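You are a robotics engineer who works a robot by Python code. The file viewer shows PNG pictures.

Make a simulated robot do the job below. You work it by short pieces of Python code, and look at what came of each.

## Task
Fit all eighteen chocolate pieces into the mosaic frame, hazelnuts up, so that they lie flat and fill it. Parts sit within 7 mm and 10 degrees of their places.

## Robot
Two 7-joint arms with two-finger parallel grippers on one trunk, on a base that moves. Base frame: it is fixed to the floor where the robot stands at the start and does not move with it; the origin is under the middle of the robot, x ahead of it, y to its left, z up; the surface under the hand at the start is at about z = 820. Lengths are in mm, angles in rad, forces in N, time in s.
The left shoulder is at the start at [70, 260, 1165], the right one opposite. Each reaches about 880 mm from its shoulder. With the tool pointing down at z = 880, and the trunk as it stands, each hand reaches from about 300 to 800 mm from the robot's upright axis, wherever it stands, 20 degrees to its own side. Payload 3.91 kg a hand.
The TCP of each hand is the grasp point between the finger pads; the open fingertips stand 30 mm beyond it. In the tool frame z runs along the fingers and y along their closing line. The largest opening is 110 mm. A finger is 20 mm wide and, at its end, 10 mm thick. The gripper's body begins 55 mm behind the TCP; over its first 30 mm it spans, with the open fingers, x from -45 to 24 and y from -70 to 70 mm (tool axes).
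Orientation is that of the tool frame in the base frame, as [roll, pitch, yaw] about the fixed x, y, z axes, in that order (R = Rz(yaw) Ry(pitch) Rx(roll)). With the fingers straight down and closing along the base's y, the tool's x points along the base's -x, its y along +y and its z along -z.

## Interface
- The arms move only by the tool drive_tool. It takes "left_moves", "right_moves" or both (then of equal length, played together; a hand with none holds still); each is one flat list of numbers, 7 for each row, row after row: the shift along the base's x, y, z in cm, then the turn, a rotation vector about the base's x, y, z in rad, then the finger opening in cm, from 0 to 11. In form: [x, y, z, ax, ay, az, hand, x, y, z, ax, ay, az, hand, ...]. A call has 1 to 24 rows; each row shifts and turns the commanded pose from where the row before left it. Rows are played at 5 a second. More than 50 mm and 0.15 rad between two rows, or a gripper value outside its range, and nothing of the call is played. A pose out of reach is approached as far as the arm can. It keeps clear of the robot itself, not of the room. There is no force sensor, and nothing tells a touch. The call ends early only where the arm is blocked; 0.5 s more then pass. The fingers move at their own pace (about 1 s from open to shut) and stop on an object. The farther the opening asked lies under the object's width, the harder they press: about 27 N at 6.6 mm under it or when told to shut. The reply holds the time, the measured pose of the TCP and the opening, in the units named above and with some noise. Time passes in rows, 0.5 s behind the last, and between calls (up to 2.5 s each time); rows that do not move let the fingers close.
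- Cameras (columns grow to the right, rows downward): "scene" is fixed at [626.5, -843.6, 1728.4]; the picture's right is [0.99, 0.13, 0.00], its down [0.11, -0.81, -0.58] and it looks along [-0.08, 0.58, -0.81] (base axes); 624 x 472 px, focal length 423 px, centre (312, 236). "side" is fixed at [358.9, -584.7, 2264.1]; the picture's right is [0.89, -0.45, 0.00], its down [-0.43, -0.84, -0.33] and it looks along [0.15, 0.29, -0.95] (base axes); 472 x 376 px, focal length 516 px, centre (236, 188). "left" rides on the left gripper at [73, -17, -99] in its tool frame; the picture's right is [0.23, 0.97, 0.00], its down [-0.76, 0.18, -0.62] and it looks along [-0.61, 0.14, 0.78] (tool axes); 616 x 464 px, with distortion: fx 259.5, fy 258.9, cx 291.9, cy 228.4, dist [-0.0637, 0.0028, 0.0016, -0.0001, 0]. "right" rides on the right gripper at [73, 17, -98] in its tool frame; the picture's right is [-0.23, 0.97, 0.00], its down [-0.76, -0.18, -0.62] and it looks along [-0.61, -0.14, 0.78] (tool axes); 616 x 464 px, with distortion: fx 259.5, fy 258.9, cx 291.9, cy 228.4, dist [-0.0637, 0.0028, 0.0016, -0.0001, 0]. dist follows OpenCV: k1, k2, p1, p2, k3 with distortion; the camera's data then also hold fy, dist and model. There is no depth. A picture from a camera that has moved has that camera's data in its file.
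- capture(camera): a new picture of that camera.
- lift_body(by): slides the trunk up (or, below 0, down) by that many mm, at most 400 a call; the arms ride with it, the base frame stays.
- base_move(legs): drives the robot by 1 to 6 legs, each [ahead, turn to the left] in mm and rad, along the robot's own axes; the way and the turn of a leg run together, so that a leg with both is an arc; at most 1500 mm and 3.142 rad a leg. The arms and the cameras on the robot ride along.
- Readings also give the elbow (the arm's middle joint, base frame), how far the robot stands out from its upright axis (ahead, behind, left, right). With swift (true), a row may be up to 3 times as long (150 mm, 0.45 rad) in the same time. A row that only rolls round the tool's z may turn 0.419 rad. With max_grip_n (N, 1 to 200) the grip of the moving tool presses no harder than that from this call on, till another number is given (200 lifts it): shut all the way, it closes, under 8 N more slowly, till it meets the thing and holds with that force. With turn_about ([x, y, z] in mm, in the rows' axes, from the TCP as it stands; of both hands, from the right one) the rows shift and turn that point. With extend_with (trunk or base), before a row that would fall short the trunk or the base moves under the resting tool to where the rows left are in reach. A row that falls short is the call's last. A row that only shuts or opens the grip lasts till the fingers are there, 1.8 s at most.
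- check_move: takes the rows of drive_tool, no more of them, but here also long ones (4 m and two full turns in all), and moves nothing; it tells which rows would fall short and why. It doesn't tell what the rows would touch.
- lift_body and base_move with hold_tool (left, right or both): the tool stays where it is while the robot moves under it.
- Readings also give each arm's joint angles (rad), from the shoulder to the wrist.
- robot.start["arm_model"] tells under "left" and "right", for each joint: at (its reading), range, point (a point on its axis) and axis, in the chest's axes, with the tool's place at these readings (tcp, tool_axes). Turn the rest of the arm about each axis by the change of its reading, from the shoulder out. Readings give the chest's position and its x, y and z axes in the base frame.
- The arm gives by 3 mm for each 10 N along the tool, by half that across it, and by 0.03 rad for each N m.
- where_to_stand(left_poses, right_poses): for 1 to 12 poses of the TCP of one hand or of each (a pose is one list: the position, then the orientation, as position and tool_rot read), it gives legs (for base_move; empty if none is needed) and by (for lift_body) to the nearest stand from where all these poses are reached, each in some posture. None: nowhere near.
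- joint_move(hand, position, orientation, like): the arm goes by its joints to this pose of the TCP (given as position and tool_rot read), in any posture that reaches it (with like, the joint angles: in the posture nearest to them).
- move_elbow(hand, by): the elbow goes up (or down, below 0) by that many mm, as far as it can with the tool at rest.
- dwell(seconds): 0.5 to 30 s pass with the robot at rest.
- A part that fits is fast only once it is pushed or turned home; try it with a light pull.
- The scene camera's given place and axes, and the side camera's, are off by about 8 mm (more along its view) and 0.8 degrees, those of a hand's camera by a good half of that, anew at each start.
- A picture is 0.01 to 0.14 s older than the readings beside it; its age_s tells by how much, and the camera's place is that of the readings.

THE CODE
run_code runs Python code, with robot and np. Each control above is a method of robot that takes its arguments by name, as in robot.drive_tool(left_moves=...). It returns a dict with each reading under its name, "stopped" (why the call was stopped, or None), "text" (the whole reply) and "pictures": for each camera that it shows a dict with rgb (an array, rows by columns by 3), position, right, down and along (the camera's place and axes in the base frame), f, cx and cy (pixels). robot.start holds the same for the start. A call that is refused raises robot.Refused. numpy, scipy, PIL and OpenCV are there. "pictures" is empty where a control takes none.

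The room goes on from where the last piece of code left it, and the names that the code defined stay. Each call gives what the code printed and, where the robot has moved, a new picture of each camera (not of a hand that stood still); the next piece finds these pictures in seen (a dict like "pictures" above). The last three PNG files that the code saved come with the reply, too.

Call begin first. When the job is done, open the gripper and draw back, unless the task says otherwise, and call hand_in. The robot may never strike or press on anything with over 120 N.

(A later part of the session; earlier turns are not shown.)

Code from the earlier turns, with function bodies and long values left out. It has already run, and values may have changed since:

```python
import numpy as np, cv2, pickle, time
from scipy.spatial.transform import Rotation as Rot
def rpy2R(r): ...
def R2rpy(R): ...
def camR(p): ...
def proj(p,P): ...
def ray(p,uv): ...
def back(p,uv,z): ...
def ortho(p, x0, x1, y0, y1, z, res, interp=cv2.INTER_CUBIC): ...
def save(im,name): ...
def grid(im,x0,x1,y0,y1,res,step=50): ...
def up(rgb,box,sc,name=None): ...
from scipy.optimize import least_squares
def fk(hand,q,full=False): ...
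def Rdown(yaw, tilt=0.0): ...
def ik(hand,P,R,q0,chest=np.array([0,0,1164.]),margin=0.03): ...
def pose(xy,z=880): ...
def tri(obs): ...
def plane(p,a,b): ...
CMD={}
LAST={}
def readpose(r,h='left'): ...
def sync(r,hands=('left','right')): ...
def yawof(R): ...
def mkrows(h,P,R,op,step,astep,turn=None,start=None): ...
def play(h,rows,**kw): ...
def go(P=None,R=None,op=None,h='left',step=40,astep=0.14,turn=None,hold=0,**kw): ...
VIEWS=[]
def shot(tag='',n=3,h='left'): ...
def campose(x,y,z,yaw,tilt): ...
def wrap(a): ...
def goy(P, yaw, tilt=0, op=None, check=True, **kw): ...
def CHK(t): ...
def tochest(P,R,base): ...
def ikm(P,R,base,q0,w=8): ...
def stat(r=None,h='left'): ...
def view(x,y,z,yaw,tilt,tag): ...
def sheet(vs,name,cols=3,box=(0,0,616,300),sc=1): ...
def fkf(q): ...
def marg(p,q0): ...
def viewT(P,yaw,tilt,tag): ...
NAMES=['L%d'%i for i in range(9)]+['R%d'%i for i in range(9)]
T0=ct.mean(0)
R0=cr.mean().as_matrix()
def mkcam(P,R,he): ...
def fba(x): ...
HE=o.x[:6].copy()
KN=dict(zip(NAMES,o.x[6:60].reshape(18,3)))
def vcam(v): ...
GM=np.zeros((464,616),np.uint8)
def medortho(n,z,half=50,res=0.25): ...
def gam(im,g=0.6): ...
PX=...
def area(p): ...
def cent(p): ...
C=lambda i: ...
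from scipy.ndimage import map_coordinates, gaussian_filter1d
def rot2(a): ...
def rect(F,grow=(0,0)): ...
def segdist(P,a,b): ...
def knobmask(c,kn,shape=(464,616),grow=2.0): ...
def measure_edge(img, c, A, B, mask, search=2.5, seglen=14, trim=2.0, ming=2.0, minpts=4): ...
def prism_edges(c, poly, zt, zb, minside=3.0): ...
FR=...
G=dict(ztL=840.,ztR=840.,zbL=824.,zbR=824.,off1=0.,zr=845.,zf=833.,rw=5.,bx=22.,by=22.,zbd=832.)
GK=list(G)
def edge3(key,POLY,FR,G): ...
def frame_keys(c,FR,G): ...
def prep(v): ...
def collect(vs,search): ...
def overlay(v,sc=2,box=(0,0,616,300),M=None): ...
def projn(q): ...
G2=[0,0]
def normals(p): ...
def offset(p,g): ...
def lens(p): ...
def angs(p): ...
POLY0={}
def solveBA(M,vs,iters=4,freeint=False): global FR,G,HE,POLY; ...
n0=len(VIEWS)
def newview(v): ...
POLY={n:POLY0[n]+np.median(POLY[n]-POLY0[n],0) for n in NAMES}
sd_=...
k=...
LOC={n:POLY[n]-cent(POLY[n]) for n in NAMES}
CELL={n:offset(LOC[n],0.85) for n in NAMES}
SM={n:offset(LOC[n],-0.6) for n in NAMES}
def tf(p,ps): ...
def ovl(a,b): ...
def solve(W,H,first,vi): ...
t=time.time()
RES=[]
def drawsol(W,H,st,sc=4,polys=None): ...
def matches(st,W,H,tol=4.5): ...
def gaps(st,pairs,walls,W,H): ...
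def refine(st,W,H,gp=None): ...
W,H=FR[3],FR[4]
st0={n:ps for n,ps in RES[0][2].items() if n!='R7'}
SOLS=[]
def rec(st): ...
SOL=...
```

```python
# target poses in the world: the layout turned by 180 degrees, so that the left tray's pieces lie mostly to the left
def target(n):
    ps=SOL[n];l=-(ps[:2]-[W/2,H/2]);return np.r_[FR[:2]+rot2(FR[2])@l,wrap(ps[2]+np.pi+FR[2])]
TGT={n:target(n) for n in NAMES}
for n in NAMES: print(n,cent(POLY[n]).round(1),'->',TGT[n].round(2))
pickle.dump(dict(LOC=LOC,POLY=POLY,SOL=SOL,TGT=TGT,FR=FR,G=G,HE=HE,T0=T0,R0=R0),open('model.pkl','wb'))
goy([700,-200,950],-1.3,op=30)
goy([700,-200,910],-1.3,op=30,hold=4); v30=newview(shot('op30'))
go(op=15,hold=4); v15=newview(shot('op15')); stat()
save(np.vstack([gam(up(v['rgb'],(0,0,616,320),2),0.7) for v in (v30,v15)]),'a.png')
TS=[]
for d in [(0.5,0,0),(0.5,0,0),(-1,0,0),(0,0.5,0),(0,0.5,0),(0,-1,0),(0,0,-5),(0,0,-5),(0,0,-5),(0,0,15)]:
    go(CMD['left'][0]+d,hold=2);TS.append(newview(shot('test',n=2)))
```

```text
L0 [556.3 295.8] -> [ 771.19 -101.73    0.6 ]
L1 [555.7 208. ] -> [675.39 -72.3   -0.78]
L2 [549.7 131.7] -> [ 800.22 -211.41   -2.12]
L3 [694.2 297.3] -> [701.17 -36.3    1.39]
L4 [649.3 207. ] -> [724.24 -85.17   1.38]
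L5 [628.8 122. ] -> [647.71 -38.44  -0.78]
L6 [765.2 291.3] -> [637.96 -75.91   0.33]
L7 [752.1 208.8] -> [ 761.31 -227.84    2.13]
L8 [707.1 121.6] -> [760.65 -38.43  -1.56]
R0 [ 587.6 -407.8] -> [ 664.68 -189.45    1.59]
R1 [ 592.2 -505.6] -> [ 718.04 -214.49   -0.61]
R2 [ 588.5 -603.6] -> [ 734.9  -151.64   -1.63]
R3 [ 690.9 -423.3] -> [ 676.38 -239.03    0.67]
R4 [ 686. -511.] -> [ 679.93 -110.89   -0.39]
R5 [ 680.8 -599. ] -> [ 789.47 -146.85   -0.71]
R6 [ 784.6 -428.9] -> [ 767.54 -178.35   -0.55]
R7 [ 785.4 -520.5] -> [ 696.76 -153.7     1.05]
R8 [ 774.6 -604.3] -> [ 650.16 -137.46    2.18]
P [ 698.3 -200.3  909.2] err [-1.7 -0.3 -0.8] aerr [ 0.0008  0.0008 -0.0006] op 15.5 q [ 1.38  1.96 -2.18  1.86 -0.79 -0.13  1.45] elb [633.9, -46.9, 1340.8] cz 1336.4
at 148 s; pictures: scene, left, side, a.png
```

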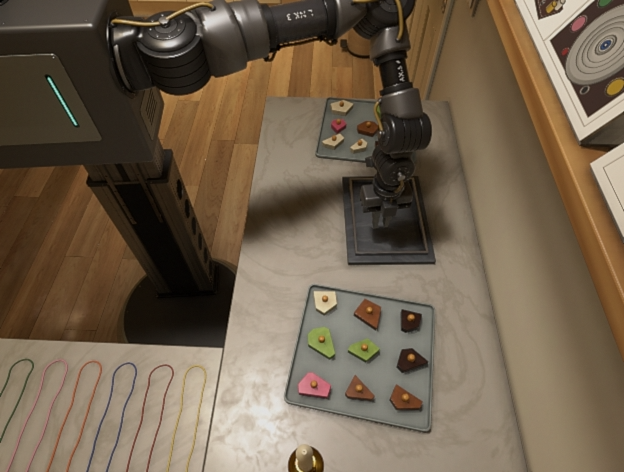

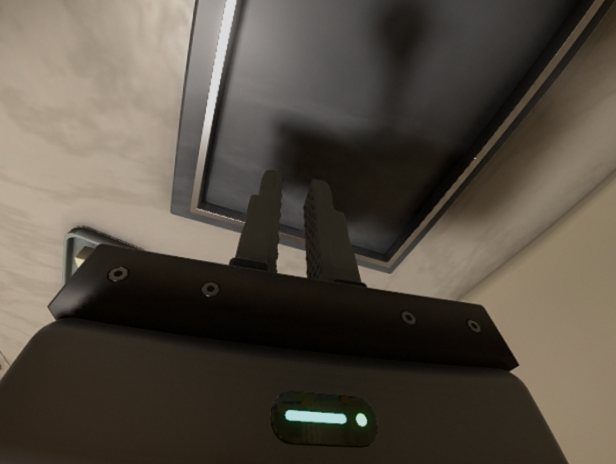

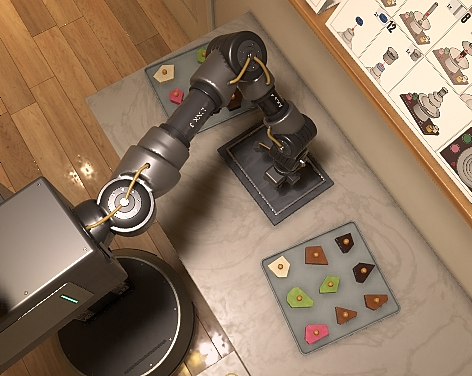

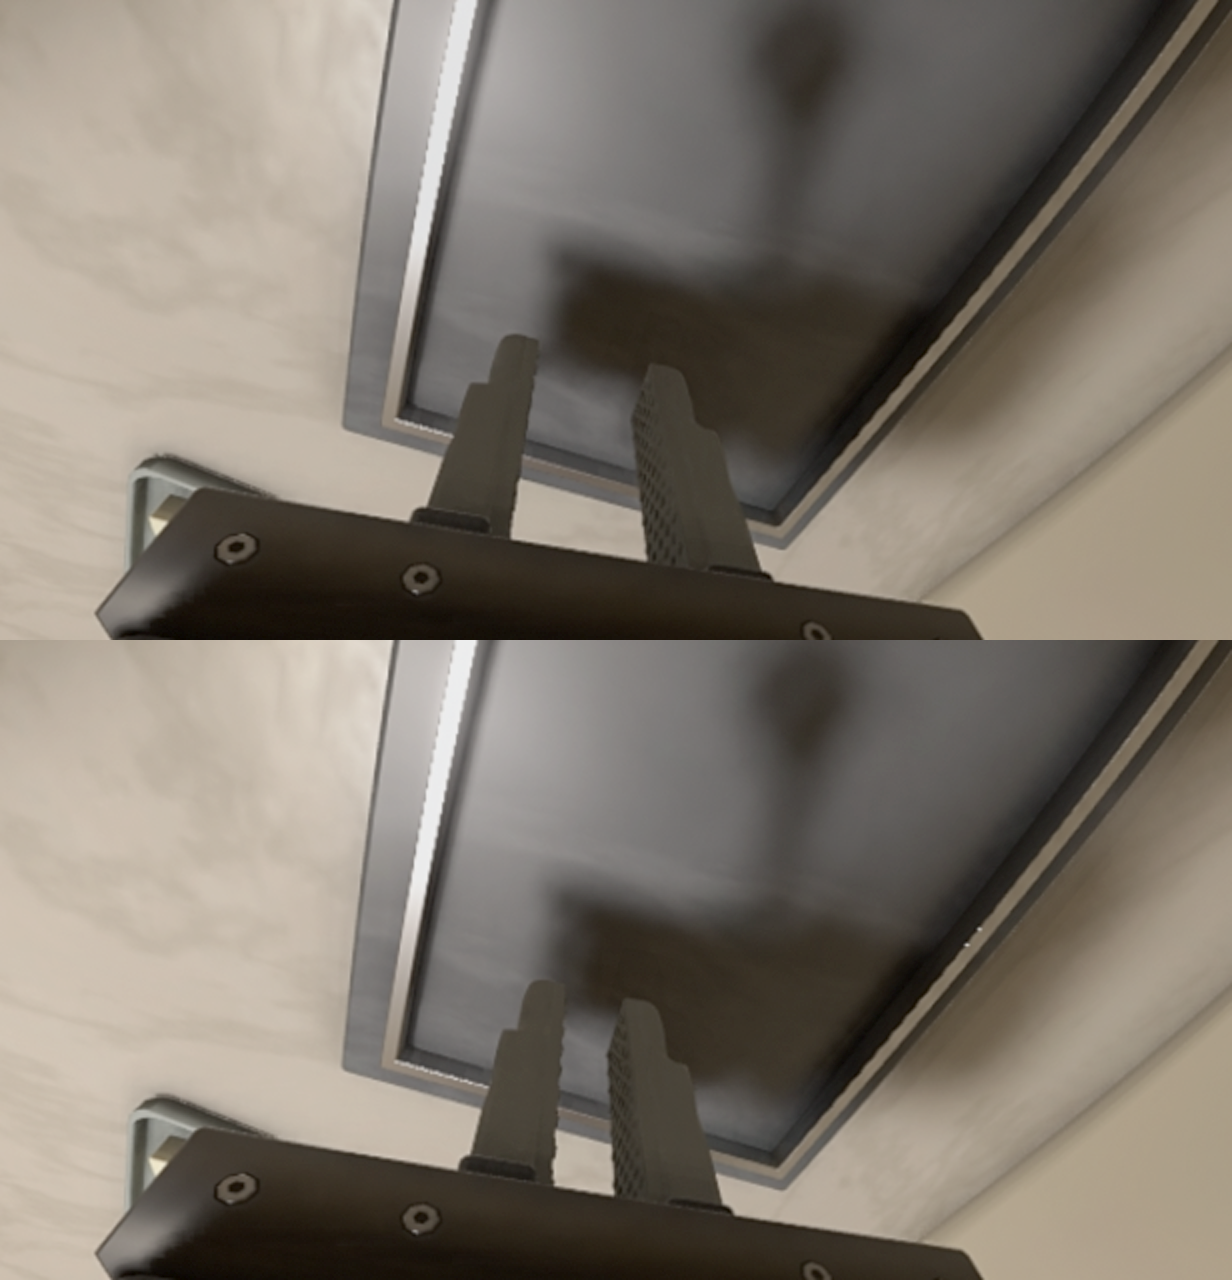

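```python
ct=mkcam(np.zeros(3),np.eye(3),HE)
save(gam(np.hstack([up(VIEWS[35]['rgb'],(160,140,220,210),10),up(VIEWS[35]['rgb'],(365,185,425,255),10),up(v30['rgb'],(225,150,285,220),10)]),0.6),'b.png')
for uv,y in (((196,155),-55),((389,197),55),((269.3,169.8),-15),((324.8,182.3),15),((376.5,218),55),((196.5,191),-55)):
    d=ray(ct,np.array(uv,float));t=(y-ct['position'][1])/d[1];print(uv,ct['position']+t*d,'at z=30',back(ct,np.array(uv,float),30))
lib5=r'''
BODY=np.zeros((464,616),np.uint8)
cv2.fillPoly(BODY,[np.array([(0,464),(0,375),(50,318),(43,304),(97,240),(486,301),(525,365),(616,440),(616,464)])],255)
def boxpts(x,y,z): return np.array([[a,b,c] for a in x for b in y for c in z],float)
def gripmask(op):
    if op>100: return GM.copy()
    m=BODY.copy();ct=mkcam(np.zeros(3),np.eye(3),HE)
    for s_ in(-1,1):
        for B in (boxpts((-11.5,11.5),(s_*(op/2-1.2),s_*(op/2+11.5)),(31.5,-50)),boxpts((-11.5,11.5),(s_*(op/2),s_*(op/2+17.5)),(4,-50)),boxpts((-14,14),(s_*(op/2),s_*(op/2+20)),(-36,-55))):
            cv2.fillConvexPoly(m,cv2.convexHull(proj(ct,B).round().astype(np.int32)),255)
    return m
def T44(R,t):
    T=np.eye(4);T[:3,:3]=R;T[:3,3]=t;return T
def ap(T,P): return P@T[:3,:3].T+T[:3,3]
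def pose2T(ps,z): return T44(Rot.from_euler('z',ps[2]).as_matrix(),[ps[0],ps[1],z])
def T2pose(T): return np.array([T[0,3],T[1,3],np.arctan2(T[1,0]-T[0,1],T[0,0]+T[1,1])])
def dT(T,d): return T44(Rot.from_rotvec(d[3:]).as_matrix()@T[:3,:3],T[:3,3]+d[:3])
KNOB=np.array([[np.cos(a),np.sin(a)] for a in np.arange(8)*np.pi/4])
def hidden(cp,X,T,poly,z0,z1):
    Ti=np.linalg.inv(T);o=ap(Ti,cp);D=ap(Ti,X)-o
    n2=normals(poly);N=np.r_[np.c_[n2,np.zeros(len(n2))],[[0,0,1],[0,0,-1]]];c=np.r_[(n2*poly).sum(1),z1,-z0]
    den=D@N.T;num=c-N@o;den[np.abs(den)<1e-9]=1e-9;t=num/den
    tin=np.where(den<0,t,-np.inf).max(1);tout=np.where(den>0,t,np.inf).min(1)
    return (tin<tout)&(tin<1)&(tout>0)
def rimboxes():
    a=rect(FR);b=rect(FR,(G['rw'],)*2)
    return [np.array([b[i],b[(i+1)%4],a[(i+1)%4],a[i]]) for i in range(4)]
def measure2(img,c,A,B,mask,occ,search,seglen,dark=None,trim=2.0,minpts=4,ming=1.5):
    L3=np.linalg.norm(B-A);ts=np.linspace(0,1,max(int(L3),8));P=A+ts[:,None]*(B-A)
    q=(P-c['position'])@c['R'];ok=(q[:,2]>20)&(np.hypot(q[:,0],q[:,1])<1.7*q[:,2])
    if ok.sum()<6: return []
    ts=ts[ok];uv=proj(c,P[ok]);sl=np.r_[0,np.cumsum(np.linalg.norm(np.diff(uv,axis=0),axis=1))]
    if sl[-1]<2*trim+minpts-1: return []
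    ss=np.arange(trim,sl[-1]-trim,1.0);ts=np.interp(ss,sl,ts);X=A+ts[:,None]*(B-A)
    uv=proj(c,X);tg=proj(c,X+0.01*(B-A))-uv;tg/=np.linalg.norm(tg,axis=1,keepdims=True);nr=np.c_[tg[:,1],-tg[:,0]]
    W=search+2;H,Wd=mask.shape
    ok=(uv[:,0]>W+1)&(uv[:,0]<Wd-W-2)&(uv[:,1]>W+1)&(uv[:,1]<H-W-2)
    for d in(-2,0,2):
        p=(uv+d*nr).round().astype(int);ok&=mask[np.clip(p[:,1],0,H-1),np.clip(p[:,0],0,Wd-1)]==0
    if ok.sum()<minpts: return []
    for o_ in occ: ok&=~hidden(c['position'],X,*o_)
    idx=np.nonzero(ok)[0]
    if len(idx)<minpts: return []
    offs=np.arange(-W,W+.01,0.25);S=uv[idx,None]+offs[None,:,None]*nr[idx,None]
    prof=cv2.remap(img,S[...,0].astype(np.float32),S[...,1].astype(np.float32),cv2.INTER_CUBIC);out=[]
    for run in np.split(np.arange(len(idx)),np.nonzero(np.diff(idx)>1)[0]+1):
        if len(run)<minpts: continue
        for sg in np.array_split(run,max(1,int(round(len(run)/seglen)))):
            g=gaussian_filter1d(prof[sg].mean(0),2.0,axis=0,order=1,mode='nearest')*4
            m=np.linalg.norm(g,axis=1);w=np.abs(offs)<=search
            t=ts[idx[sg]].mean();Xm=A+t*(B-A);u=proj(c,Xm);n=nr[idx[sg]].mean(0);n/=np.linalg.norm(n)
            if dark is not None:
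                sgn=np.sign((proj(c,Xm+dark[0])-u)@n)   # outward along n
                w=w&((g@dark[1])*sgn<0)
            pk=[i for i in range(1,len(m)-1) if w[i] and m[i]>=m[i-1] and m[i]>m[i+1] and m[i]>ming]
            if not pk: continue
            i=max(pk,key=lambda i:m[i]**0.7*np.exp(-0.5*(offs[i]/search/0.8)**2))
            o=offs[i]+0.25*0.5*(m[i-1]-m[i+1])/(m[i-1]-2*m[i]+m[i+1])
            out.append((Xm,u+o*n,n,m[i],o,len(sg)))
    return out
COL={'w':np.array([1,1,1.]),'p':np.array([1,0,0.]),'g':np.array([0.5,1,-0.6]),'b':np.array([1,0,-0.7]),'d':None}
PC=dict(L0='w',L1='p',L2='w',L3='g',L4='b',L5='w',L6='d',L7='p',L8='d',R0='w',R1='g',R2='p',R3='b',R4='g',R5='b',R6='d',R7='d',R8='b')
def vT(v): return T44(v['eR'],v['eP'])
def gather(v,OBJ,held,search,sfree,free):
    c=vcam(v);img=prep(v);mask=gripmask(v['op']);cp=c['position']
    Ts={n:T for n,T in OBJ.items() if not(held and n==held[0]) and np.linalg.norm(T[:2,3]-cp[:2])<280}
    if held: Ts[held[0]]=vT(v)@held[1]
    out=[];rim=np.linalg.norm(cp[:2]-FR[:2])<330
    rb=[(np.eye(4),b,G['zf'],G['zr']) for b in rimboxes()] if rim else []
    def occs(me,ctr,rad):
        o=[]
        for n,T in Ts.items():
            if segdist(T[None,:2,3],ctr,ctr+(cp[:2]-ctr)*0.45)[0]>rad+45: continue
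            if n!=me: o.append((T,offset(LOC[n],0.6),0,TH+0.3))
            o.append((T,KNOB*10,TH,TH+21))
        return o
    for n,T in Ts.items():
        Ti=np.linalg.inv(T);cl=dict(c,position=ap(Ti,cp),R=T[:3,:3].T@c['R']);p=LOC[n];oc=occs(n,T[:2,3],45)+(rb if np.linalg.norm(T[:2,3]-FR[:2])<170 else [])
        no=normals(p)
        for i,kd in prism_edges(cl,p,TH,0):
            z=0 if kd==2 else TH;A,B=ap(T,np.array([[*p[i],z],[*p[(i+1)%len(p)],z]]))
            col=COL[PC[n]];dark=None
            if col is not None and kd<2: dark=(T[:3,:3]@np.r_[no[i],0],col if kd==0 else np.array([1,0.5,0.]))
            for X,uv,nr,st,o,ln in measure2(img,c,A,B,mask,oc,sfree if n in free else search,14,dark):
                out.append((n,kd,ap(Ti,X),uv,nr,st,o,ln))
    if rim:
        oc=[o for n,T in Ts.items() if np.linalg.norm(T[:2,3]-FR[:2])<190 for o in ((T,offset(LOC[n],0.6),0,TH+0.3),(T,KNOB*10,TH,TH+21))]
        for key in frame_keys(c,FR,G):
            A,B=edge3(key,{},FR,G);d=(B-A)/np.linalg.norm(B-A);no=np.array([d[1],-d[0],0])*(1 if key[0]=='out' else -1)
            for X,uv,nr,st,o,ln in measure2(img,c,A,B,mask,oc,search,30,(no,np.ones(3)) if key[2]<2 else None):
                out.append(('F',key[2],X,uv,nr,st,o,ln))
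    return out
def fit(vs,free={},held=None,hsig=None,searches=((2.5,4),(1.5,2),(1.2,1.3)),update=True,vsig=(0.45,0.001),verbose=False):
    """free: name -> 6 sigmas (world); held: (name, T in the tool); hsig: 6 sigmas (tool)"""
    O0={n:OBJ[n].copy() for n in free};H0=held[1].copy() if held else None
    fn=list(free);nv=len(vs);nh=1 if held else 0
    x=np.zeros((nv+len(fn)+nh,6));pw=np.array([[1/vsig[0]]*3+[1/vsig[1]]*3]*nv+[1/np.array(free[n],float) for n in fn]+([1/np.array(hsig,float)] if held else [])).ravel()
    V0=[T44(v['mR'],v['mP']) for v in vs];O=dict(OBJ);TC=T44(Rot.from_rotvec(HE[3:]).as_matrix()@R0,T0+HE[:3])
    for j,v in enumerate(vs): x[j]=np.r_[v['eP']-v['mP'],Rot.from_matrix(v['eR']@v['mR'].T).as_rotvec()]
    def setx(x):
        for j,v in enumerate(vs): T=dT(V0[j],x[j]);v['eP'],v['eR']=T[:3,3],T[:3,:3]
        for j,n in enumerate(fn): O[n]=dT(O0[n],x[nv+j])
        return (held[0],dT(H0,x[-1])) if held else None
    hn=held[0] if held else None
    for s1,s2 in searches:
        h=setx(x);Ms=[gather(v,O,h,s1,s2,fn+[hn]) for v in vs]
        for v,m in zip(vs,Ms): v['M']=m
        M=[m for ms in Ms for m in ms];vi=np.array([j for j,ms in enumerate(Ms) for m in ms],int)
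        if len(M)==0: print('no edges');return None
        X=np.array([m[2] for m in M]);UV=np.array([m[3] for m in M]);NR=np.array([m[4] for m in M]);nm=np.array([m[0] for m in M])
        sig=np.array([(0.3,0.4,0.55)[m[1]]*np.sqrt(1+(5/m[5])**2)*np.sqrt(14/min(m[7],14))*(1 if (m[0]=='F' or m[0] in fn or m[0]==hn) else 1.3) for m in M])
        ih=nm==hn if held else np.zeros(len(M),bool);groups={n:nm==n for n in set(nm) if n!='F' and n!=hn}
        def f(x):
            Xw=X.copy()
            for n,k in groups.items(): Xw[k]=ap(dT(O0[n],x[nv+fn.index(n)]) if n in fn else O[n],X[k])
            Tv=np.array([np.linalg.inv(dT(V0[j],x[j])@TC) for j in range(nv)])
            q=np.einsum('nij,nj->ni',Tv[vi,:3,:3],Xw)+Tv[vi,:3,3]
            if held: q[ih]=ap(np.linalg.inv(TC)@dT(H0,x[-1]),X[ih])
            return ((projn(q)-UV)*NR).sum(1)
        blk=np.array([(nv+len(fn) if n==hn else nv+fn.index(n) if n in fn else -1) for n in nm]);ar=np.arange(len(M))
        for it in range(2):
            r=f(x);J=np.zeros((len(M),x.size))
            for k in range(6):
                hh=1e-3 if k<3 else 1e-5
                y=x.copy();y[:nv,k]+=hh;J[ar,6*vi+k]=(f(y)-r)/hh
                if len(x)>nv: y=x.copy();y[nv:,k]+=hh;b=blk>=0;J[ar[b],6*blk[b]+k]=((f(y)-r)/hh)[b]
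            dx=np.zeros(x.size)
            for k in range(6):
                w=1/sig/np.sqrt(1+((r+J@dx)/sig/(1.3 if k or it else 5))**2);A=J*w[:,None];Hs=A.T@A+np.diag(pw**2)
                dx=-np.linalg.solve(Hs,A.T@(r*w)+pw**2*x.ravel())
            x=x+dx.reshape(-1,6)
    h=setx(x);r=f(x);sd=np.sqrt(np.diag(np.linalg.inv(Hs))).reshape(-1,6)
    if update:
        for n in fn: OBJ[n]=O[n]
    q={n:(int((nm==n).sum()),round(float(np.median(np.abs(r[nm==n]))*1.48),2)) for n in sorted(set(nm.tolist()))}
    for v in vs: v['O']=dict(O);v['h']=h
    return dict(held=h,O=O,x=x,sd=sd,q=q,fn=fn,nv=nv)
def draw(v,box=(100,0,516,290),sc=3,lines=True,g=0.6):
    c=vcam(v);im=np.ascontiguousarray(gam(up(v['rgb'],box,sc),g).astype(np.uint8))
    f=lambda u:tuple((((np.array(u)-box[:2])+0.5)*sc*16-8).round().astype(int).tolist())
    if lines:
      for m in v.get('M',[]):
        T=np.eye(4) if m[0]=='F' else (vT(v)@v['h'][1] if v['h'] and v['h'][0]==m[0] else v['O'][m[0]])
        u=proj(c,ap(T,m[2]));t=np.array([m[4][1],-m[4][0]])*m[7]*.22;e=abs((u-m[3])@m[4])
        cv2.line(im,f(u-t),f(u+t),(255,0,0) if e>0.7 else [(0,255,0),(255,255,0),(0,160,255)][m[1]],1,cv2.LINE_AA,4)
    return im
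'''
open('lib5.py','w').write(lib5); exec(lib5)
TH=16.9;ZT={'L':841.3-TH,'R':841.5-TH}
OBJ={n:pose2T(np.r_[cent(POLY[n]),0],ZT[n[0]]) for n in NAMES}
for v in [v15]+TS:
    t=time.time();o=fit([v])
    print((v['cP']-v15['cP']).round(1),'vis-cmd',(v['eP']-v['cP']).round(2),Rot.from_matrix(v['eR']@v['cR'].T).as_rotvec().round(4),'read-cmd',(v['mP']-v['cP']).round(2),o['sd'][0].round(3)[:3],o['q'],round(time.time()-t,1))
save(draw(TS[-2],(0,0,616,320),2),'a.png')
```

```text
(196, 155) [  9.95550654 -55.          27.68275435] at z=30 [  8.80857372 -55.67581708  30.        ]
(389, 197) [10.47381028 55.         26.56077423] at z=30 [ 8.77055689 56.93130614 30.        ]
(269.3, 169.8) [-13.23368872 -15.          75.50374007] at z=30 [  9.16554957 -15.55984075  30.        ]
(324.8, 182.3) [12.09380676 15.         23.58716105] at z=30 [ 8.92541588 16.64362154 30.        ]
(376.5, 218) [-6.07942476 55.         27.79431129] at z=30 [-7.44273401 56.22683711 30.        ]
(196.5, 191) [-13.88130896 -55.          29.75291145] at z=30 [-14.04639432 -55.07093013  30.        ]
[0. 0. 0.] vis-cmd [-1.25 -0.47 -1.61] [-0.0001 -0.0005 -0.0004] read-cmd [-1.13 -0.66 -0.9 ] [0.1   0.197 0.117] {'F': (62, 0.27)} 0.1
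[0.5 0.  0. ] vis-cmd [-0.41 -1.55 -1.78] [0.0006 0.0008 0.0002] read-cmd [-0.26 -2.01 -1.56] [0.1   0.19  0.116] {'F': (62, 0.27)} 0.1
[1. 0. 0.] vis-cmd [-0.94 -0.65 -0.85] [ 0.0004  0.0005 -0.0004] read-cmd [-0.51 -0.4  -0.81] [0.1   0.192 0.116] {'F': (62, 0.23)} 0.1
[0. 0. 0.] vis-cmd [-0.96 -0.63 -1.11] [ 0.0009  0.0011 -0.0001] read-cmd [-1.17 -1.23 -0.35] [0.101 0.198 0.116] {'F': (61, 0.28)} 0.1
[0.  0.5 0. ] vis-cmd [-0.83 -1.22 -1.  ] [ 0.0004  0.0008 -0.    ] read-cmd [-1.06 -1.95 -0.37] [0.101 0.199 0.117] {'F': (61, 0.28)} 0.1
[0. 1. 0.] vis-cmd [-0.05 -0.58 -0.29] [ 0.0009 -0.0015  0.0001] read-cmd [-0.88 -0.35 -0.24] [0.101 0.199 0.115] {'F': (61, 0.28)} 0.1
[0. 0. 0.] vis-cmd [-0.67 -0.6  -1.49] [-0.     -0.0001 -0.0004] read-cmd [-0.43 -0.16 -1.35] [0.101 0.197 0.116] {'F': (61, 0.26)} 0.1
[ 0.  0. -5.] vis-cmd [-0.29 -0.95 -0.82] [ 0.0005  0.0002 -0.0005] read-cmd [-0.93 -1.08 -0.79] [0.096 0.19  0.113] {'F': (63, 0.27)} 0.1
[  0.   0. -10.] vis-cmd [-0.24 -0.03 -1.06] [ 0.0005 -0.0015  0.0005] read-cmd [-0.52 -0.01 -0.28] [0.091 0.19  0.108] {'F': (63, 0.26)} 0.1
[  0.   0. -15.] vis-cmd [-0.23 -0.21 -0.42] [ 0.0003 -0.0003 -0.0007] read-cmd [-0.39 -0.18  0.15] [0.092 0.195 0.109] {'F': (62, 0.27)} 0.1
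[0. 0. 0.] vis-cmd [-0.23 -0.58 -0.1 ] [ 0.0001 -0.0016  0.0003] read-cmd [-0.46 -0.5  -0.04] [0.102 0.198 0.117] {'F': (61, 0.29)} 0.1
at 148 s; pictures: b.png, a.png
```

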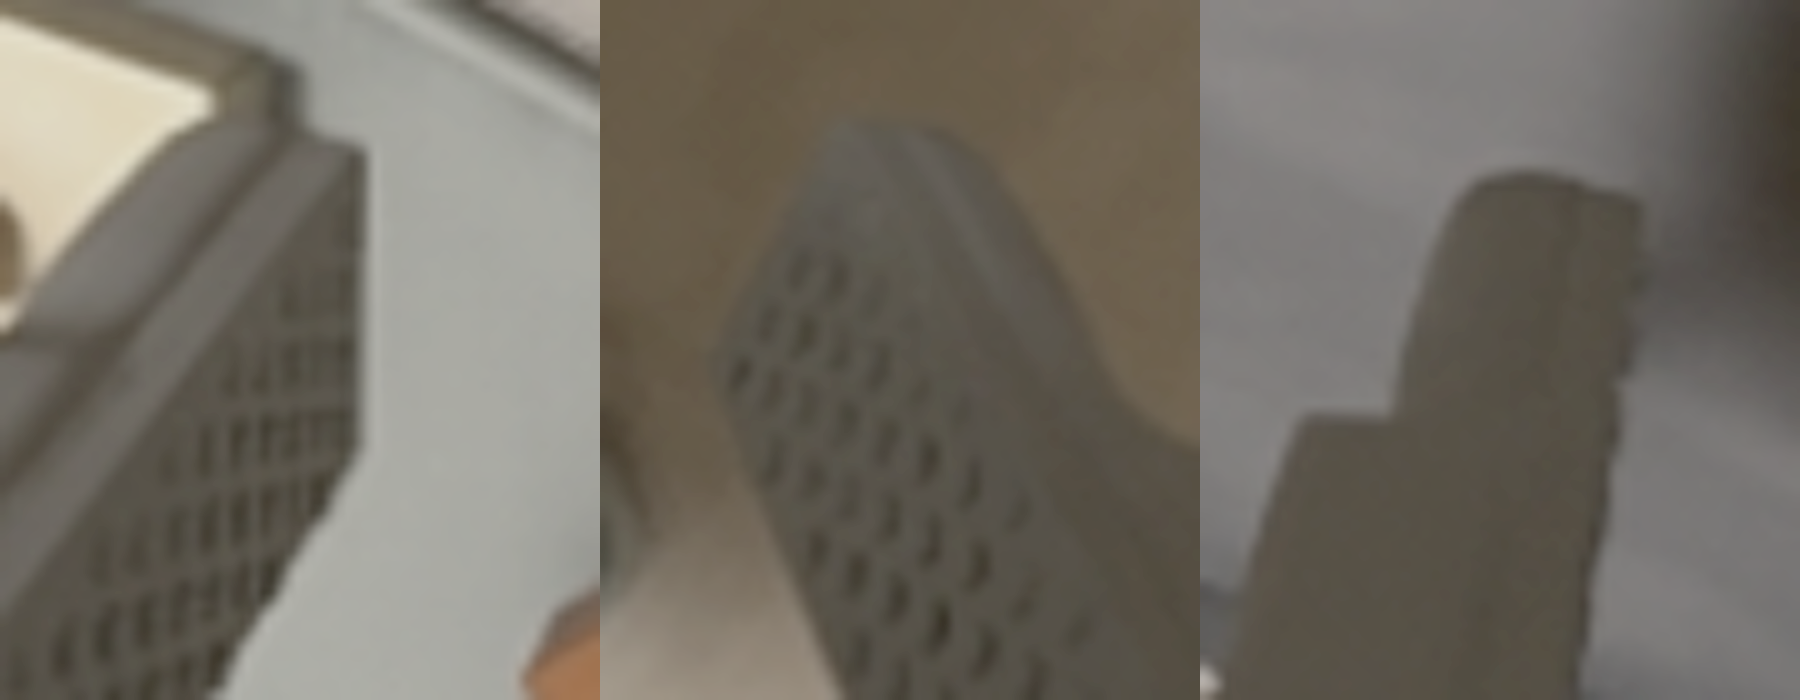

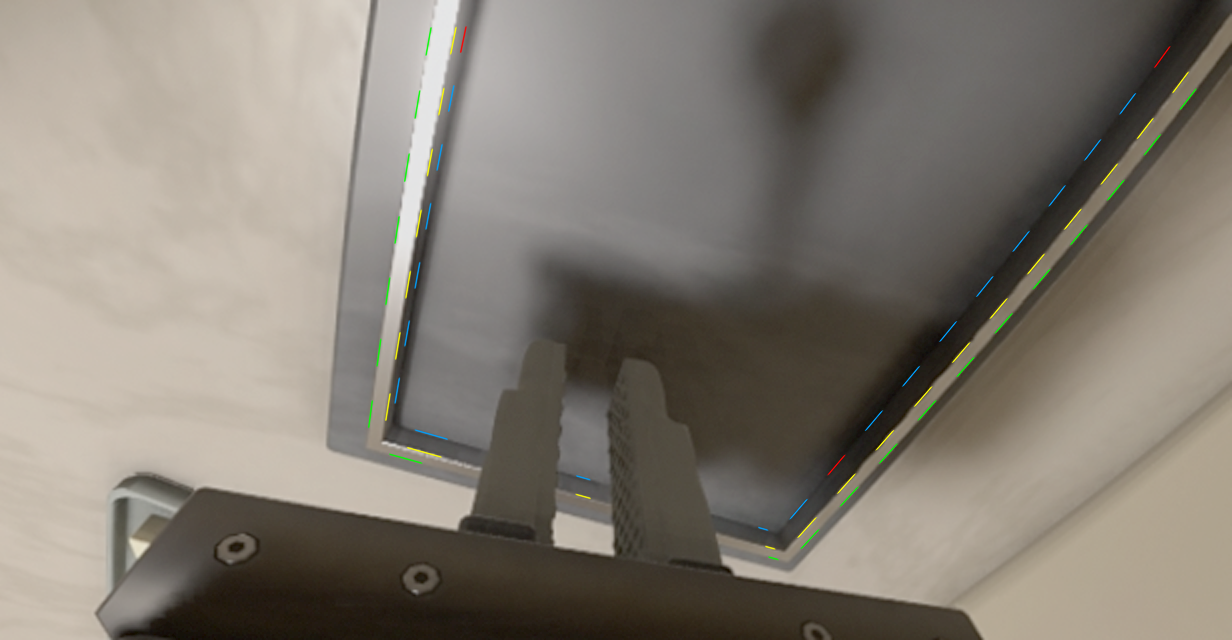

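```python
def tip(v): return v['eP']+v['eR']@[0,0,50]
def ctip(v): return v['cP']+v['cR']@[0,0,50]
for v in [v15]+TS:
    fit([v],vsig=(3,0.006));print((v['cP']-v15['cP']).round(1),'tip vis-cmd',(tip(v)-ctip(v)).round(2),Rot.from_matrix(v['eR']@v['cR'].T).as_rotvec().round(4),v['q'])
print()
def rep(tag):
    v=newview(shot('test',n=1));fit([v],vsig=(3,0.006));VIEWS.pop()
    print(tag,LAST['r']['clock'],'tip vis-cmd',(tip(v)-ctip(v)).round(2),Rot.from_matrix(v['eR']@v['cR'].T).as_rotvec().round(4),v['q'],v['chest'][0])
for d in [(0,0,-10),(1,0,0),(0,1,0)]:
    go(CMD['left'][0]+d);rep(str(d))
    for i in range(3):
        LAST['r']=robot.dwell(seconds=0.5);rep('dwell')
    for i in range(2):
        go();rep('zero row')
```

```text
[0. 0. 0.] tip vis-cmd [-1.15 -0.29 -1.49] [-0.0015  0.0012 -0.0012] [ 1.382  1.962 -2.183  1.855 -0.791 -0.131  1.45 ]
[0.5 0.  0. ] tip vis-cmd [-0.47 -1.25 -1.65] [-0.0014  0.0013 -0.0011] [ 1.382  1.958 -2.182  1.85  -0.791 -0.127  1.452]
[1. 0. 0.] tip vis-cmd [-0.96 -0.42 -0.7 ] [-0.0016  0.0013 -0.0014] [ 1.381  1.962 -2.178  1.852 -0.792 -0.127  1.449]
[0. 0. 0.] tip vis-cmd [-0.97 -0.34 -1.05] [-0.001   0.0018 -0.0012] [ 1.403  1.97  -2.183  1.855 -0.81  -0.133  1.445]
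[0.  0.5 0. ] tip vis-cmd [-0.84 -0.92 -0.92] [-0.0015  0.0015 -0.0012] [ 1.403  1.97  -2.183  1.854 -0.81  -0.133  1.445]
[0. 1. 0.] tip vis-cmd [ 0.17 -0.35 -0.16] [-0.0012  0.0006 -0.0011] [ 1.401  1.972 -2.18   1.852 -0.812 -0.129  1.442]
[0. 0. 0.] tip vis-cmd [-0.61 -0.51 -1.39] [-0.0012  0.0012 -0.0011] [ 1.401  1.969 -2.185  1.854 -0.808 -0.133  1.445]
[ 0.  0. -5.] tip vis-cmd [-0.23 -0.68 -0.68] [-0.0017  0.0015 -0.0016] [ 1.407  1.96  -2.206  1.845 -0.791 -0.133  1.445]
[  0.   0. -10.] tip vis-cmd [-0.05  0.15 -0.98] [-0.0012  0.0003 -0.0008] [ 1.412  1.95  -2.232  1.833 -0.768 -0.133  1.442]
[  0.   0. -15.] tip vis-cmd [-0.12 -0.01 -0.32] [-0.0016  0.0018 -0.0026] [ 1.415  1.941 -2.251  1.826 -0.752 -0.133  1.442]
[0. 0. 0.] tip vis-cmd [-0.09 -0.31  0.06] [-0.0023 -0.0001 -0.001 ] [ 1.391  1.967 -2.178  1.852 -0.805 -0.129  1.447]

(0, 0, -10) 148.7 tip vis-cmd [ 0.66  0.06 -1.2 ] [-0.0015  0.0011 -0.0016] [ 1.401  1.946 -2.229  1.831 -0.761 -0.129  1.443] [39.8, -226.7, 1335.6]
dwell 149.2 tip vis-cmd [ 0.53 -0.   -1.08] [-0.0019  0.0012 -0.0017] [ 1.401  1.946 -2.229  1.831 -0.761 -0.129  1.445] [39.9, -226.8, 1335.6]
dwell 149.7 tip vis-cmd [ 0.47  0.09 -1.03] [-0.0021  0.0012 -0.0017] [ 1.401  1.946 -2.229  1.831 -0.761 -0.129  1.445] [39.9, -226.8, 1335.6]
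dwell 150.2 tip vis-cmd [ 0.42  0.04 -1.03] [-0.0014  0.0008 -0.0012] [ 1.401  1.946 -2.229  1.831 -0.761 -0.129  1.445] [39.9, -226.8, 1335.6]
zero row 150.4 tip vis-cmd [ 0.41  0.07 -1.03] [-0.0013  0.0007 -0.0011] [ 1.401  1.946 -2.229  1.831 -0.761 -0.129  1.445] [39.9, -226.8, 1335.6]
zero row 150.7 tip vis-cmd [ 0.41  0.02 -1.02] [-0.0014  0.0008 -0.0013] [ 1.401  1.946 -2.229  1.831 -0.761 -0.129  1.445] [39.8, -226.8, 1335.6]
(1, 0, 0) 151.2 tip vis-cmd [ 0.14 -0.01 -0.41] [-0.0022  0.0015 -0.0019] [ 1.4    1.946 -2.224  1.829 -0.764 -0.126  1.442] [39.8, -226.8, 1335.6]
dwell 151.7 tip vis-cmd [ 0.55  0.22 -0.17] [-0.0015  0.001  -0.0014] [ 1.4    1.948 -2.224  1.829 -0.764 -0.126  1.443] [39.8, -226.8, 1335.6]
dwell 152.2 tip vis-cmd [ 0.55  0.21 -0.16] [-0.0019  0.0012 -0.0017] [ 1.4    1.946 -2.224  1.829 -0.764 -0.126  1.443] [39.8, -226.8, 1335.6]
dwell 152.7 tip vis-cmd [ 0.54  0.16 -0.15] [-0.0017  0.0012 -0.0015] [ 1.4    1.946 -2.224  1.829 -0.764 -0.126  1.443] [39.9, -226.8, 1335.6]
zero row 153.0 tip vis-cmd [ 0.54  0.14 -0.17] [-0.0016  0.0009 -0.0014] [ 1.4    1.946 -2.224  1.829 -0.764 -0.126  1.443] [39.8, -226.8, 1335.6]
zero row 153.3 tip vis-cmd [ 0.54  0.17 -0.16] [-0.0017  0.0011 -0.0015] [ 1.4    1.946 -2.224  1.829 -0.764 -0.126  1.443] [39.8, -226.8, 1335.6]
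(0, 1, 0) 153.8 tip vis-cmd [-0.01 -0.55 -0.31] [-0.0017  0.0007 -0.0014] [ 1.4    1.95  -2.225  1.833 -0.763 -0.127  1.442] [39.9, -226.8, 1335.6]
dwell 154.3 tip vis-cmd [-0.43 -0.04 -0.37] [-0.0015  0.0009 -0.0012] [ 1.398  1.95  -2.225  1.833 -0.763 -0.127  1.442] [39.9, -226.8, 1335.6]
dwell 154.8 tip vis-cmd [-0.44 -0.06 -0.38] [-0.0011  0.0008 -0.001 ] [ 1.398  1.95  -2.225  1.833 -0.763 -0.127  1.442] [39.9, -226.8, 1335.6]
dwell 155.3 tip vis-cmd [-0.42 -0.07 -0.37] [-0.0018  0.0009 -0.0016] [ 1.4    1.95  -2.225  1.833 -0.763 -0.127  1.442] [39.8, -226.8, 1335.6]
zero row 155.6 tip vis-cmd [-0.46 -0.12 -0.38] [-0.001   0.0005 -0.0009] [ 1.4    1.95  -2.225  1.833 -0.763 -0.127  1.442] [39.8, -226.8, 1335.6]
zero row 155.9 tip vis-cmd [-0.44 -0.11 -0.38] [-0.0013  0.0006 -0.0011] [ 1.4    1.95  -2.225  1.833 -0.763 -0.127  1.442] [39.8, -226.8, 1335.6]
at 156 s; pictures: scene, left, side
```

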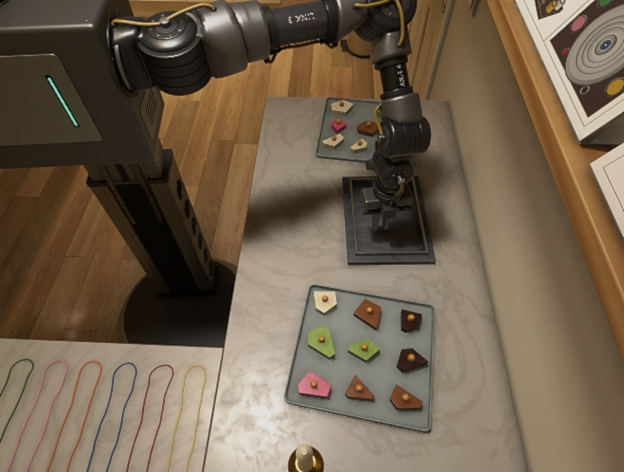

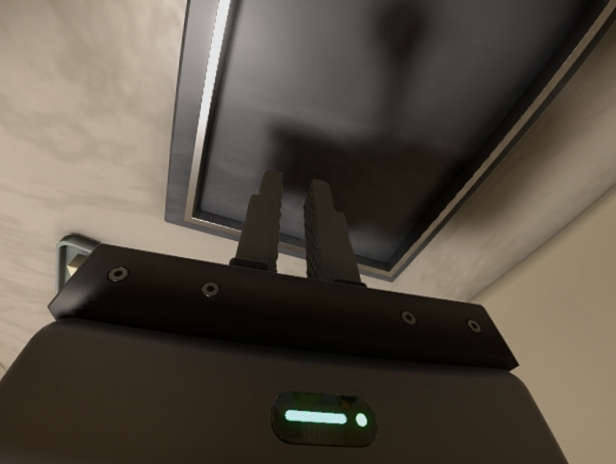

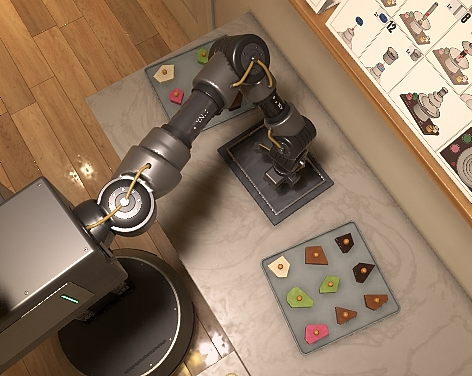

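```python
lib6=r'''
def look(tag='',n=2,wait=0.6):
    LAST['r']=robot.dwell(seconds=wait)
    return newview(shot(tag,n=n))
S2=[1,1,0.01,1e-4,1e-4,0.03]
def intool(v,n): return np.linalg.inv(vT(v))@OBJ[n]
ST={}
def approach(n,yaw,tipgap=3.0):
    ST.clear();ST['n']=n;T=OBJ[n];top=T[2,3]+TH
    if CMD['left'][0][2]<930: go(np.r_[CMD['left'][0][:2],940],step=25)
    goy([T[0,3],T[1,3],940],yaw,op=32)
    goy([T[0,3],T[1,3],top+56],yaw,step=20,check=False)
    v=look('pre '+n);o=fit([v],{n:[.5,.5,.01,1e-4,1e-4,.02]})
    e=OBJ[n][:3,3]+[0,0,TH+56]-v['eP'];print('pre err',e.round(2),'piece moved',(OBJ[n][:2,3]-T[:2,3]).round(2),o['q'].get(n))
    assert np.abs(e).max()<5
    go(CMD['left'][0]+e+[0,0,tipgap+30-56],step=8)
    for k in range(3):
        v=look('at '+n);o=fit([v],{n:[.2,.2,.01,1e-4,1e-4,.01]})
        p=(intool(v,n)@[0,0,TH,1])[:3];print('nut foot in tool',p.round(2),o['q'].get(n))
        e=p-[0,0,30+tipgap]
        if abs(e[0])<1.0 and abs(e[1])<0.6 and abs(e[2])<0.9: break
        if k<2: go(CMD['left'][0]+v['eR']@e)
    ST['vat']=v;ST['H']=intool(v,n);return v
def showH(H):
    return 'foot %s tilt %s'%((H@[0,0,TH,1])[:3].round(2),(H[:3,2][:2]).round(3))
def grasp(force=15):
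    n=ST['n']
    play('left',[np.r_[0,0,0,0,0,0,0.]],max_grip_n=force)
    v=look('shut '+n,wait=1.0);H=ST['H'].copy();y0=(H@[0,0,TH,1])[1];H[1,3]-=y0
    o=fit([v],held=(n,H),hsig=[.7,.7,.4,.01,.01,.04]);print('shut: op',v['op'],showH(o['held'][1]),o['q'].get(n))
    ST['vshut']=v;H=o['held'][1]
    go(CMD['left'][0]+[0,0,12],step=6)
    v=look('lift '+n);o=fit([v],held=(n,H),hsig=[.7,.7,.7,.02,.02,.04]);ST['H']=o['held'][1]
    print('lifted: op',v['op'],showH(ST['H']),o['q'].get(n),'sd',o['sd'][-1].round(3),'bottom z',(vT(v)@ST['H'])[2,3].round(1))
    ST['vlift']=v;return v
'''
open('lib6.py','w').write(lib6); exec(lib6)
v=approach('R3',-1.0-TGT['R3'][2])
save(draw(v,(150,40,450,290),4),'a.png')
```

```text
pre err [0.18 0.29 0.4 ] piece moved [ 0.69 -0.23] (12, 0.15)
nut foot in tool [ 0.29  0.52 33.73] (16, 0.88)
at 162 s; pictures: scene, left, side, a.png
```

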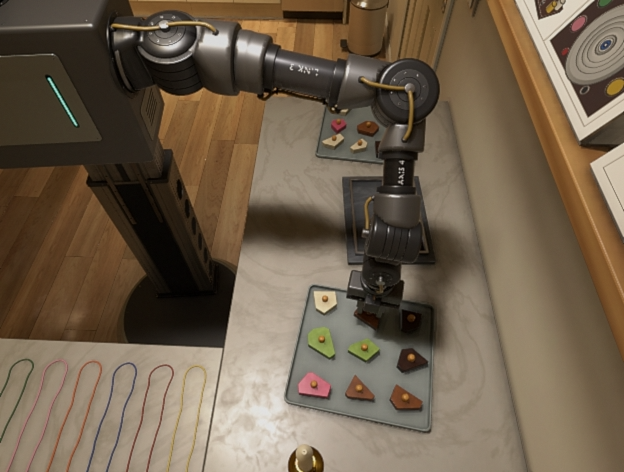

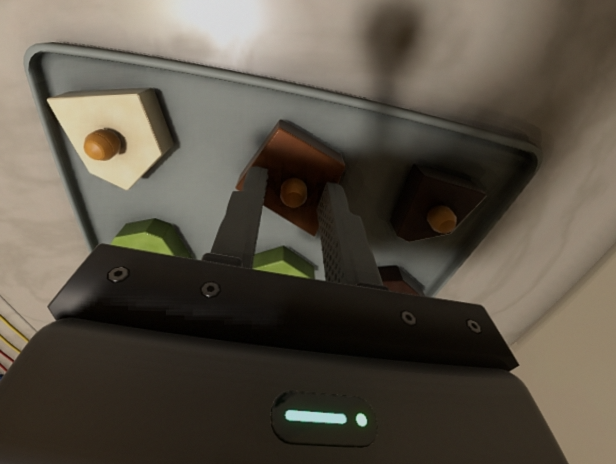

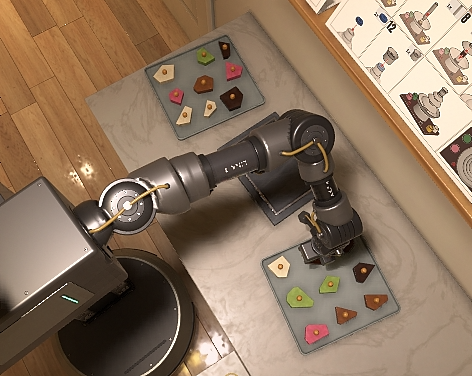

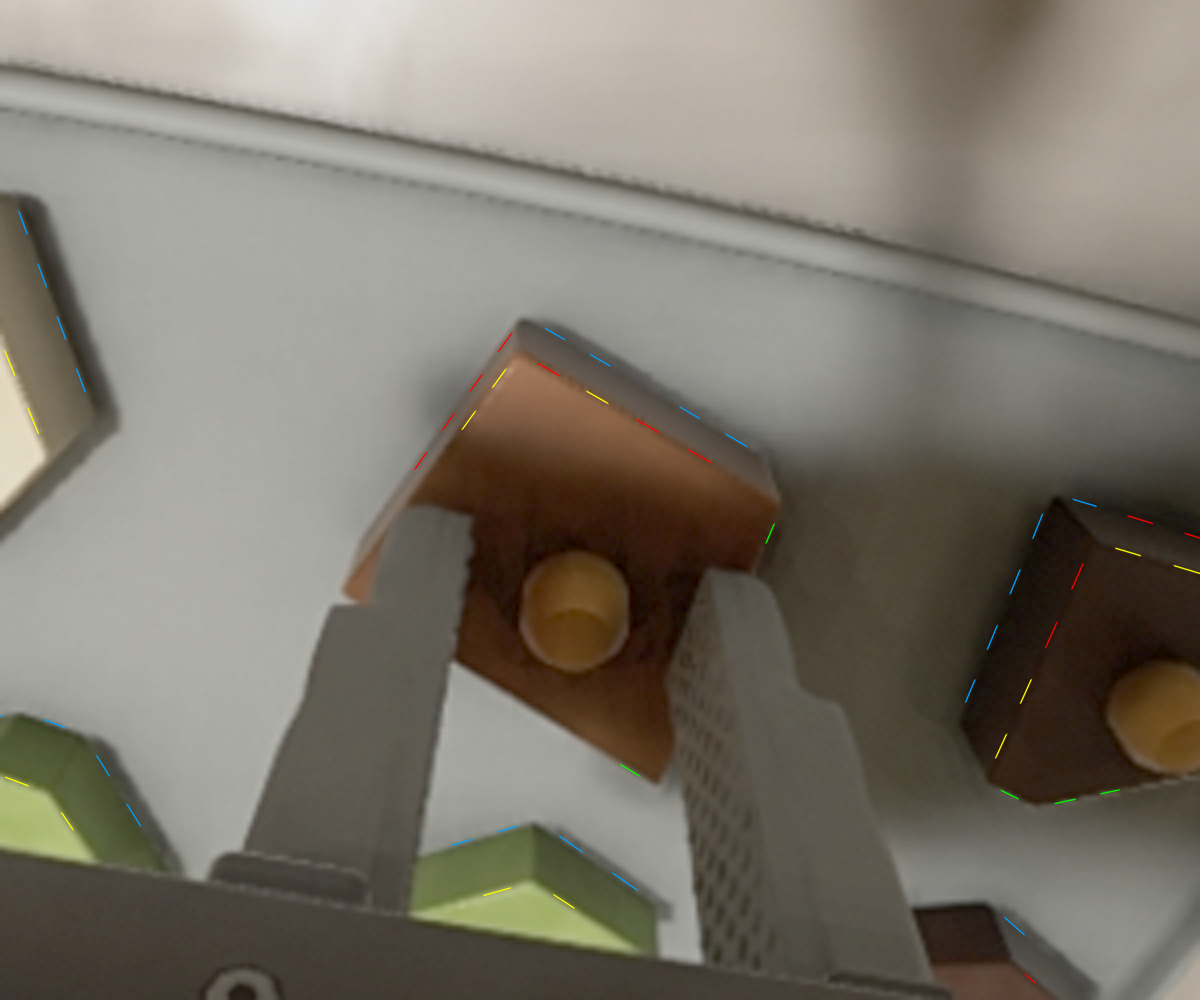

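```python
vat=v
OBJ['R3']=pose2T(np.r_[cent(POLY['R3']),0],ZT['R'])
D=[]
for v in VIEWS[1:59]+VIEWS[-2:]:
    if v['tag'] in('op30','op15','test'): continue
    c=vcam(v)
    for n,kd,X,uv,nr,st,o,ln in gather(v,OBJ,None,2.0,2.0,[]):
        if n=='F' or st<5: continue
        p=LOC[n];no=normals(p);i=np.argmin(np.abs((no*(X[:2]-p)).sum(1)));Xw=ap(OBJ[n],X)
        e=(back(c,uv,Xw[2])-Xw)[:2]@no[i];tn=(c['position']-Xw)[:2]@no[i]/(c['position'][2]-Xw[2])
        D.append(('wpgbd'.index(PC[n]),kd,tn,e,np.linalg.norm(c['position']-Xw),v['id']))
D=np.array(D)
for kd in range(3):
    for ci in range(5):
        row=''
        for a,b in ((-1.5,-.8),(-.8,-.5),(-.5,-.25),(-.25,.05),(.05,.35),(.35,.55),(.55,.8),(.8,1.5)):
            k=(D[:,1]==kd)&(D[:,0]==ci)&(D[:,2]>a)&(D[:,2]<=b)
            row+=' %5.2f±%.2f(%3d)'%(np.median(D[k,3]),1.48*np.median(np.abs(D[k,3]-np.median(D[k,3]))),k.sum()) if k.sum()>3 else ' '*16
        print(kd,'wpgbd'[ci],row)
print(D[(D[:,5]==vat['id'])][:,:4].round(2).tolist())
save(gam(up(vat['rgb'],(220,105,360,245),9),0.6),'a.png')
```

```text
0 w   0.14±0.10( 35)  0.04±0.10( 71) -0.02±0.06(102) -0.02±0.09(132)                                                                
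0 p   0.15±0.47( 15)  0.01±0.16( 55)  0.00±0.15( 95)  0.04±0.25(132)                                                                
0 g   0.18±0.16( 21)  0.07±0.16( 64) -0.05±0.25(111) -0.07±0.34(216)                                                                
0 b  -0.09±0.21( 30) -0.01±0.17( 87)  0.04±0.17(187)  0.04±0.29(212)                                                                
0 d  -0.04±0.20( 56) -0.08±0.14( 92) -0.03±0.20(127)  0.02±0.16(199)                                                                
1 w                                                                  -0.03±0.15(119)  0.03±0.15( 58)  0.12±0.18( 48)  0.18±0.28( 16)
1 p                                                                  -0.09±0.16( 82)  0.05±0.17( 57)  0.19±0.14( 26)  0.27±0.17( 13)
1 g                                                                  -0.05±0.19(127)  0.10±0.15( 54)  0.22±0.18( 40)  0.25±0.17( 20)
1 b                                                                  -0.30±0.22(146) -0.19±0.18( 56) -0.01±0.11( 51)  0.16±0.19( 17)
1 d                                                                   0.21±0.23(108) -0.02±0.40(114) -0.02±0.35( 54) -0.36±0.38( 23)
2 w                                                                   0.11±0.13(126)  0.04±0.19( 61)  0.06±0.16( 34)  0.29±0.18( 14)
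2 p                                                                   0.05±0.18( 90) -0.17±0.16( 57) -0.05±0.13( 20) -0.28±0.08( 13)
2 g                                                                   0.11±0.20(131)  0.01±0.23( 56) -0.20±0.25( 29) -0.15±0.17( 10)
2 b                                                                   0.13±0.22(169) -0.12±0.13( 70) -0.21±0.16( 34) -0.21±0.16( 11)
2 d                                                                   0.07±0.28(118) -0.02±0.22(107) -0.01±0.19( 46) -0.29±0.26( 18)
[[0.0, 0.0, -0.95, 0.14], [0.0, 0.0, -0.95, 0.25], [0.0, 0.0, -0.95, 0.14], [0.0, 0.0, -0.9, 0.11], [0.0, 0.0, -0.9, 0.11], [0.0, 0.0, -0.9, 0.14], [0.0, 1.0, 0.58, -0.12], [0.0, 1.0, 0.58, 0.04], [0.0, 1.0, 0.58, 0.28], [0.0, 1.0, 0.58, 0.18], [0.0, 2.0, 0.52, 0.23], [0.0, 2.0, 0.52, 0.22], [0.0, 2.0, 0.52, 0.19], [0.0, 2.0, 0.52, 0.29], [0.0, 1.0, 0.18, 0.04], [0.0, 1.0, 0.18, -0.04], [0.0, 1.0, 0.18, -0.07], [0.0, 1.0, 0.18, -0.11], [0.0, 1.0, 0.18, -0.07], [0.0, 1.0, 0.18, 0.18], [0.0, 2.0, 0.16, -0.12], [0.0, 2.0, 0.16, 0.04], [0.0, 2.0, 0.16, 0.01], [0.0, 2.0, 0.16, 0.04], [0.0, 2.0, 0.16, 0.45], [0.0, 2.0, 0.16, 0.2], [2.0, 1.0, 0.65, 0.2], [2.0, 1.0, 0.65, 0.24], [2.0, 2.0, 0.58, -0.03], [2.0, 2.0, 0.58, 0.03], [2.0, 1.0, 0.85, 0.04], [2.0, 2.0, 0.75, -0.0], [2.0, 2.0, 0.75, 0.05], [2.0, 1.0, 1.08, 0.01], [2.0, 2.0, 0.96, -0.17], [3.0, 1.0, 0.13, -0.74], [3.0, 1.0, 0.13, 0.91], [3.0, 1.0, 0.13, 0.85], [3.0, 1.0, 0.13, -1.2], [3.0, 2.0, 0.12, -0.22], [3.0, 2.0, 0.12, -0.14], [3.0, 2.0, 0.12, -0.13], [3.0, 2.0, 0.12, -0.15], [3.0, 2.0, 0.12, -0.14], [3.0, 0.0, -0.61, -0.14], [3.0, 0.0, -0.32, -0.08], [3.0, 1.0, 0.29, -0.73], [3.0, 1.0, 0.29, 0.26], [3.0, 1.0, 0.29, -0.56], [3.0, 1.0, 0.29, -0.61], [3.0, 2.0, 0.26, -0.08], [3.0, 2.0, 0.26, 0.11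], [3.0, 2.0, 0.26, 0.22], [3.0, 2.0, 0.26, -0.03], [3.0, 2.0, 0.26, -0.12], [2.0, 1.0, 0.92, 0.31], [2.0, 2.0, 0.82, -0.23], [2.0, 2.0, 0.82, -0.28], [2.0, 1.0, 0.78, -0.25], [2.0, 2.0, 0.69, -0.32], [2.0, 2.0, 0.69, -0.46], [4.0, 1.0, 0.6, -1.12], [4.0, 2.0, 0.53, -0.31], [4.0, 2.0, 0.53, 0.05], [4.0, 2.0, 0.53, 0.22], [4.0, 2.0, 0.53, 0.0], [4.0, 0.0, -0.49, -0.17], [4.0, 0.0, -1.01, -0.22], [4.0, 0.0, -1.01, -0.15], [4.0, 0.0, -1.03, -0.06], [4.0, 0.0, -1.03, 0.07], [4.0, 1.0, 0.34, 0.19], [4.0, 1.0, 0.34, 0.26], [4.0, 1.0, 0.34, 0.15], [4.0, 1.0, 0.34, 0.17], [4.0, 2.0, 0.3, -0.22], [4.0, 2.0, 0.3, -0.48], [4.0, 2.0, 0.3, 0.26], [4.0, 1.0, 0.42, 0.71], [4.0, 2.0, 0.37, 0.12]]
at 162 s; pictures: a.png
```

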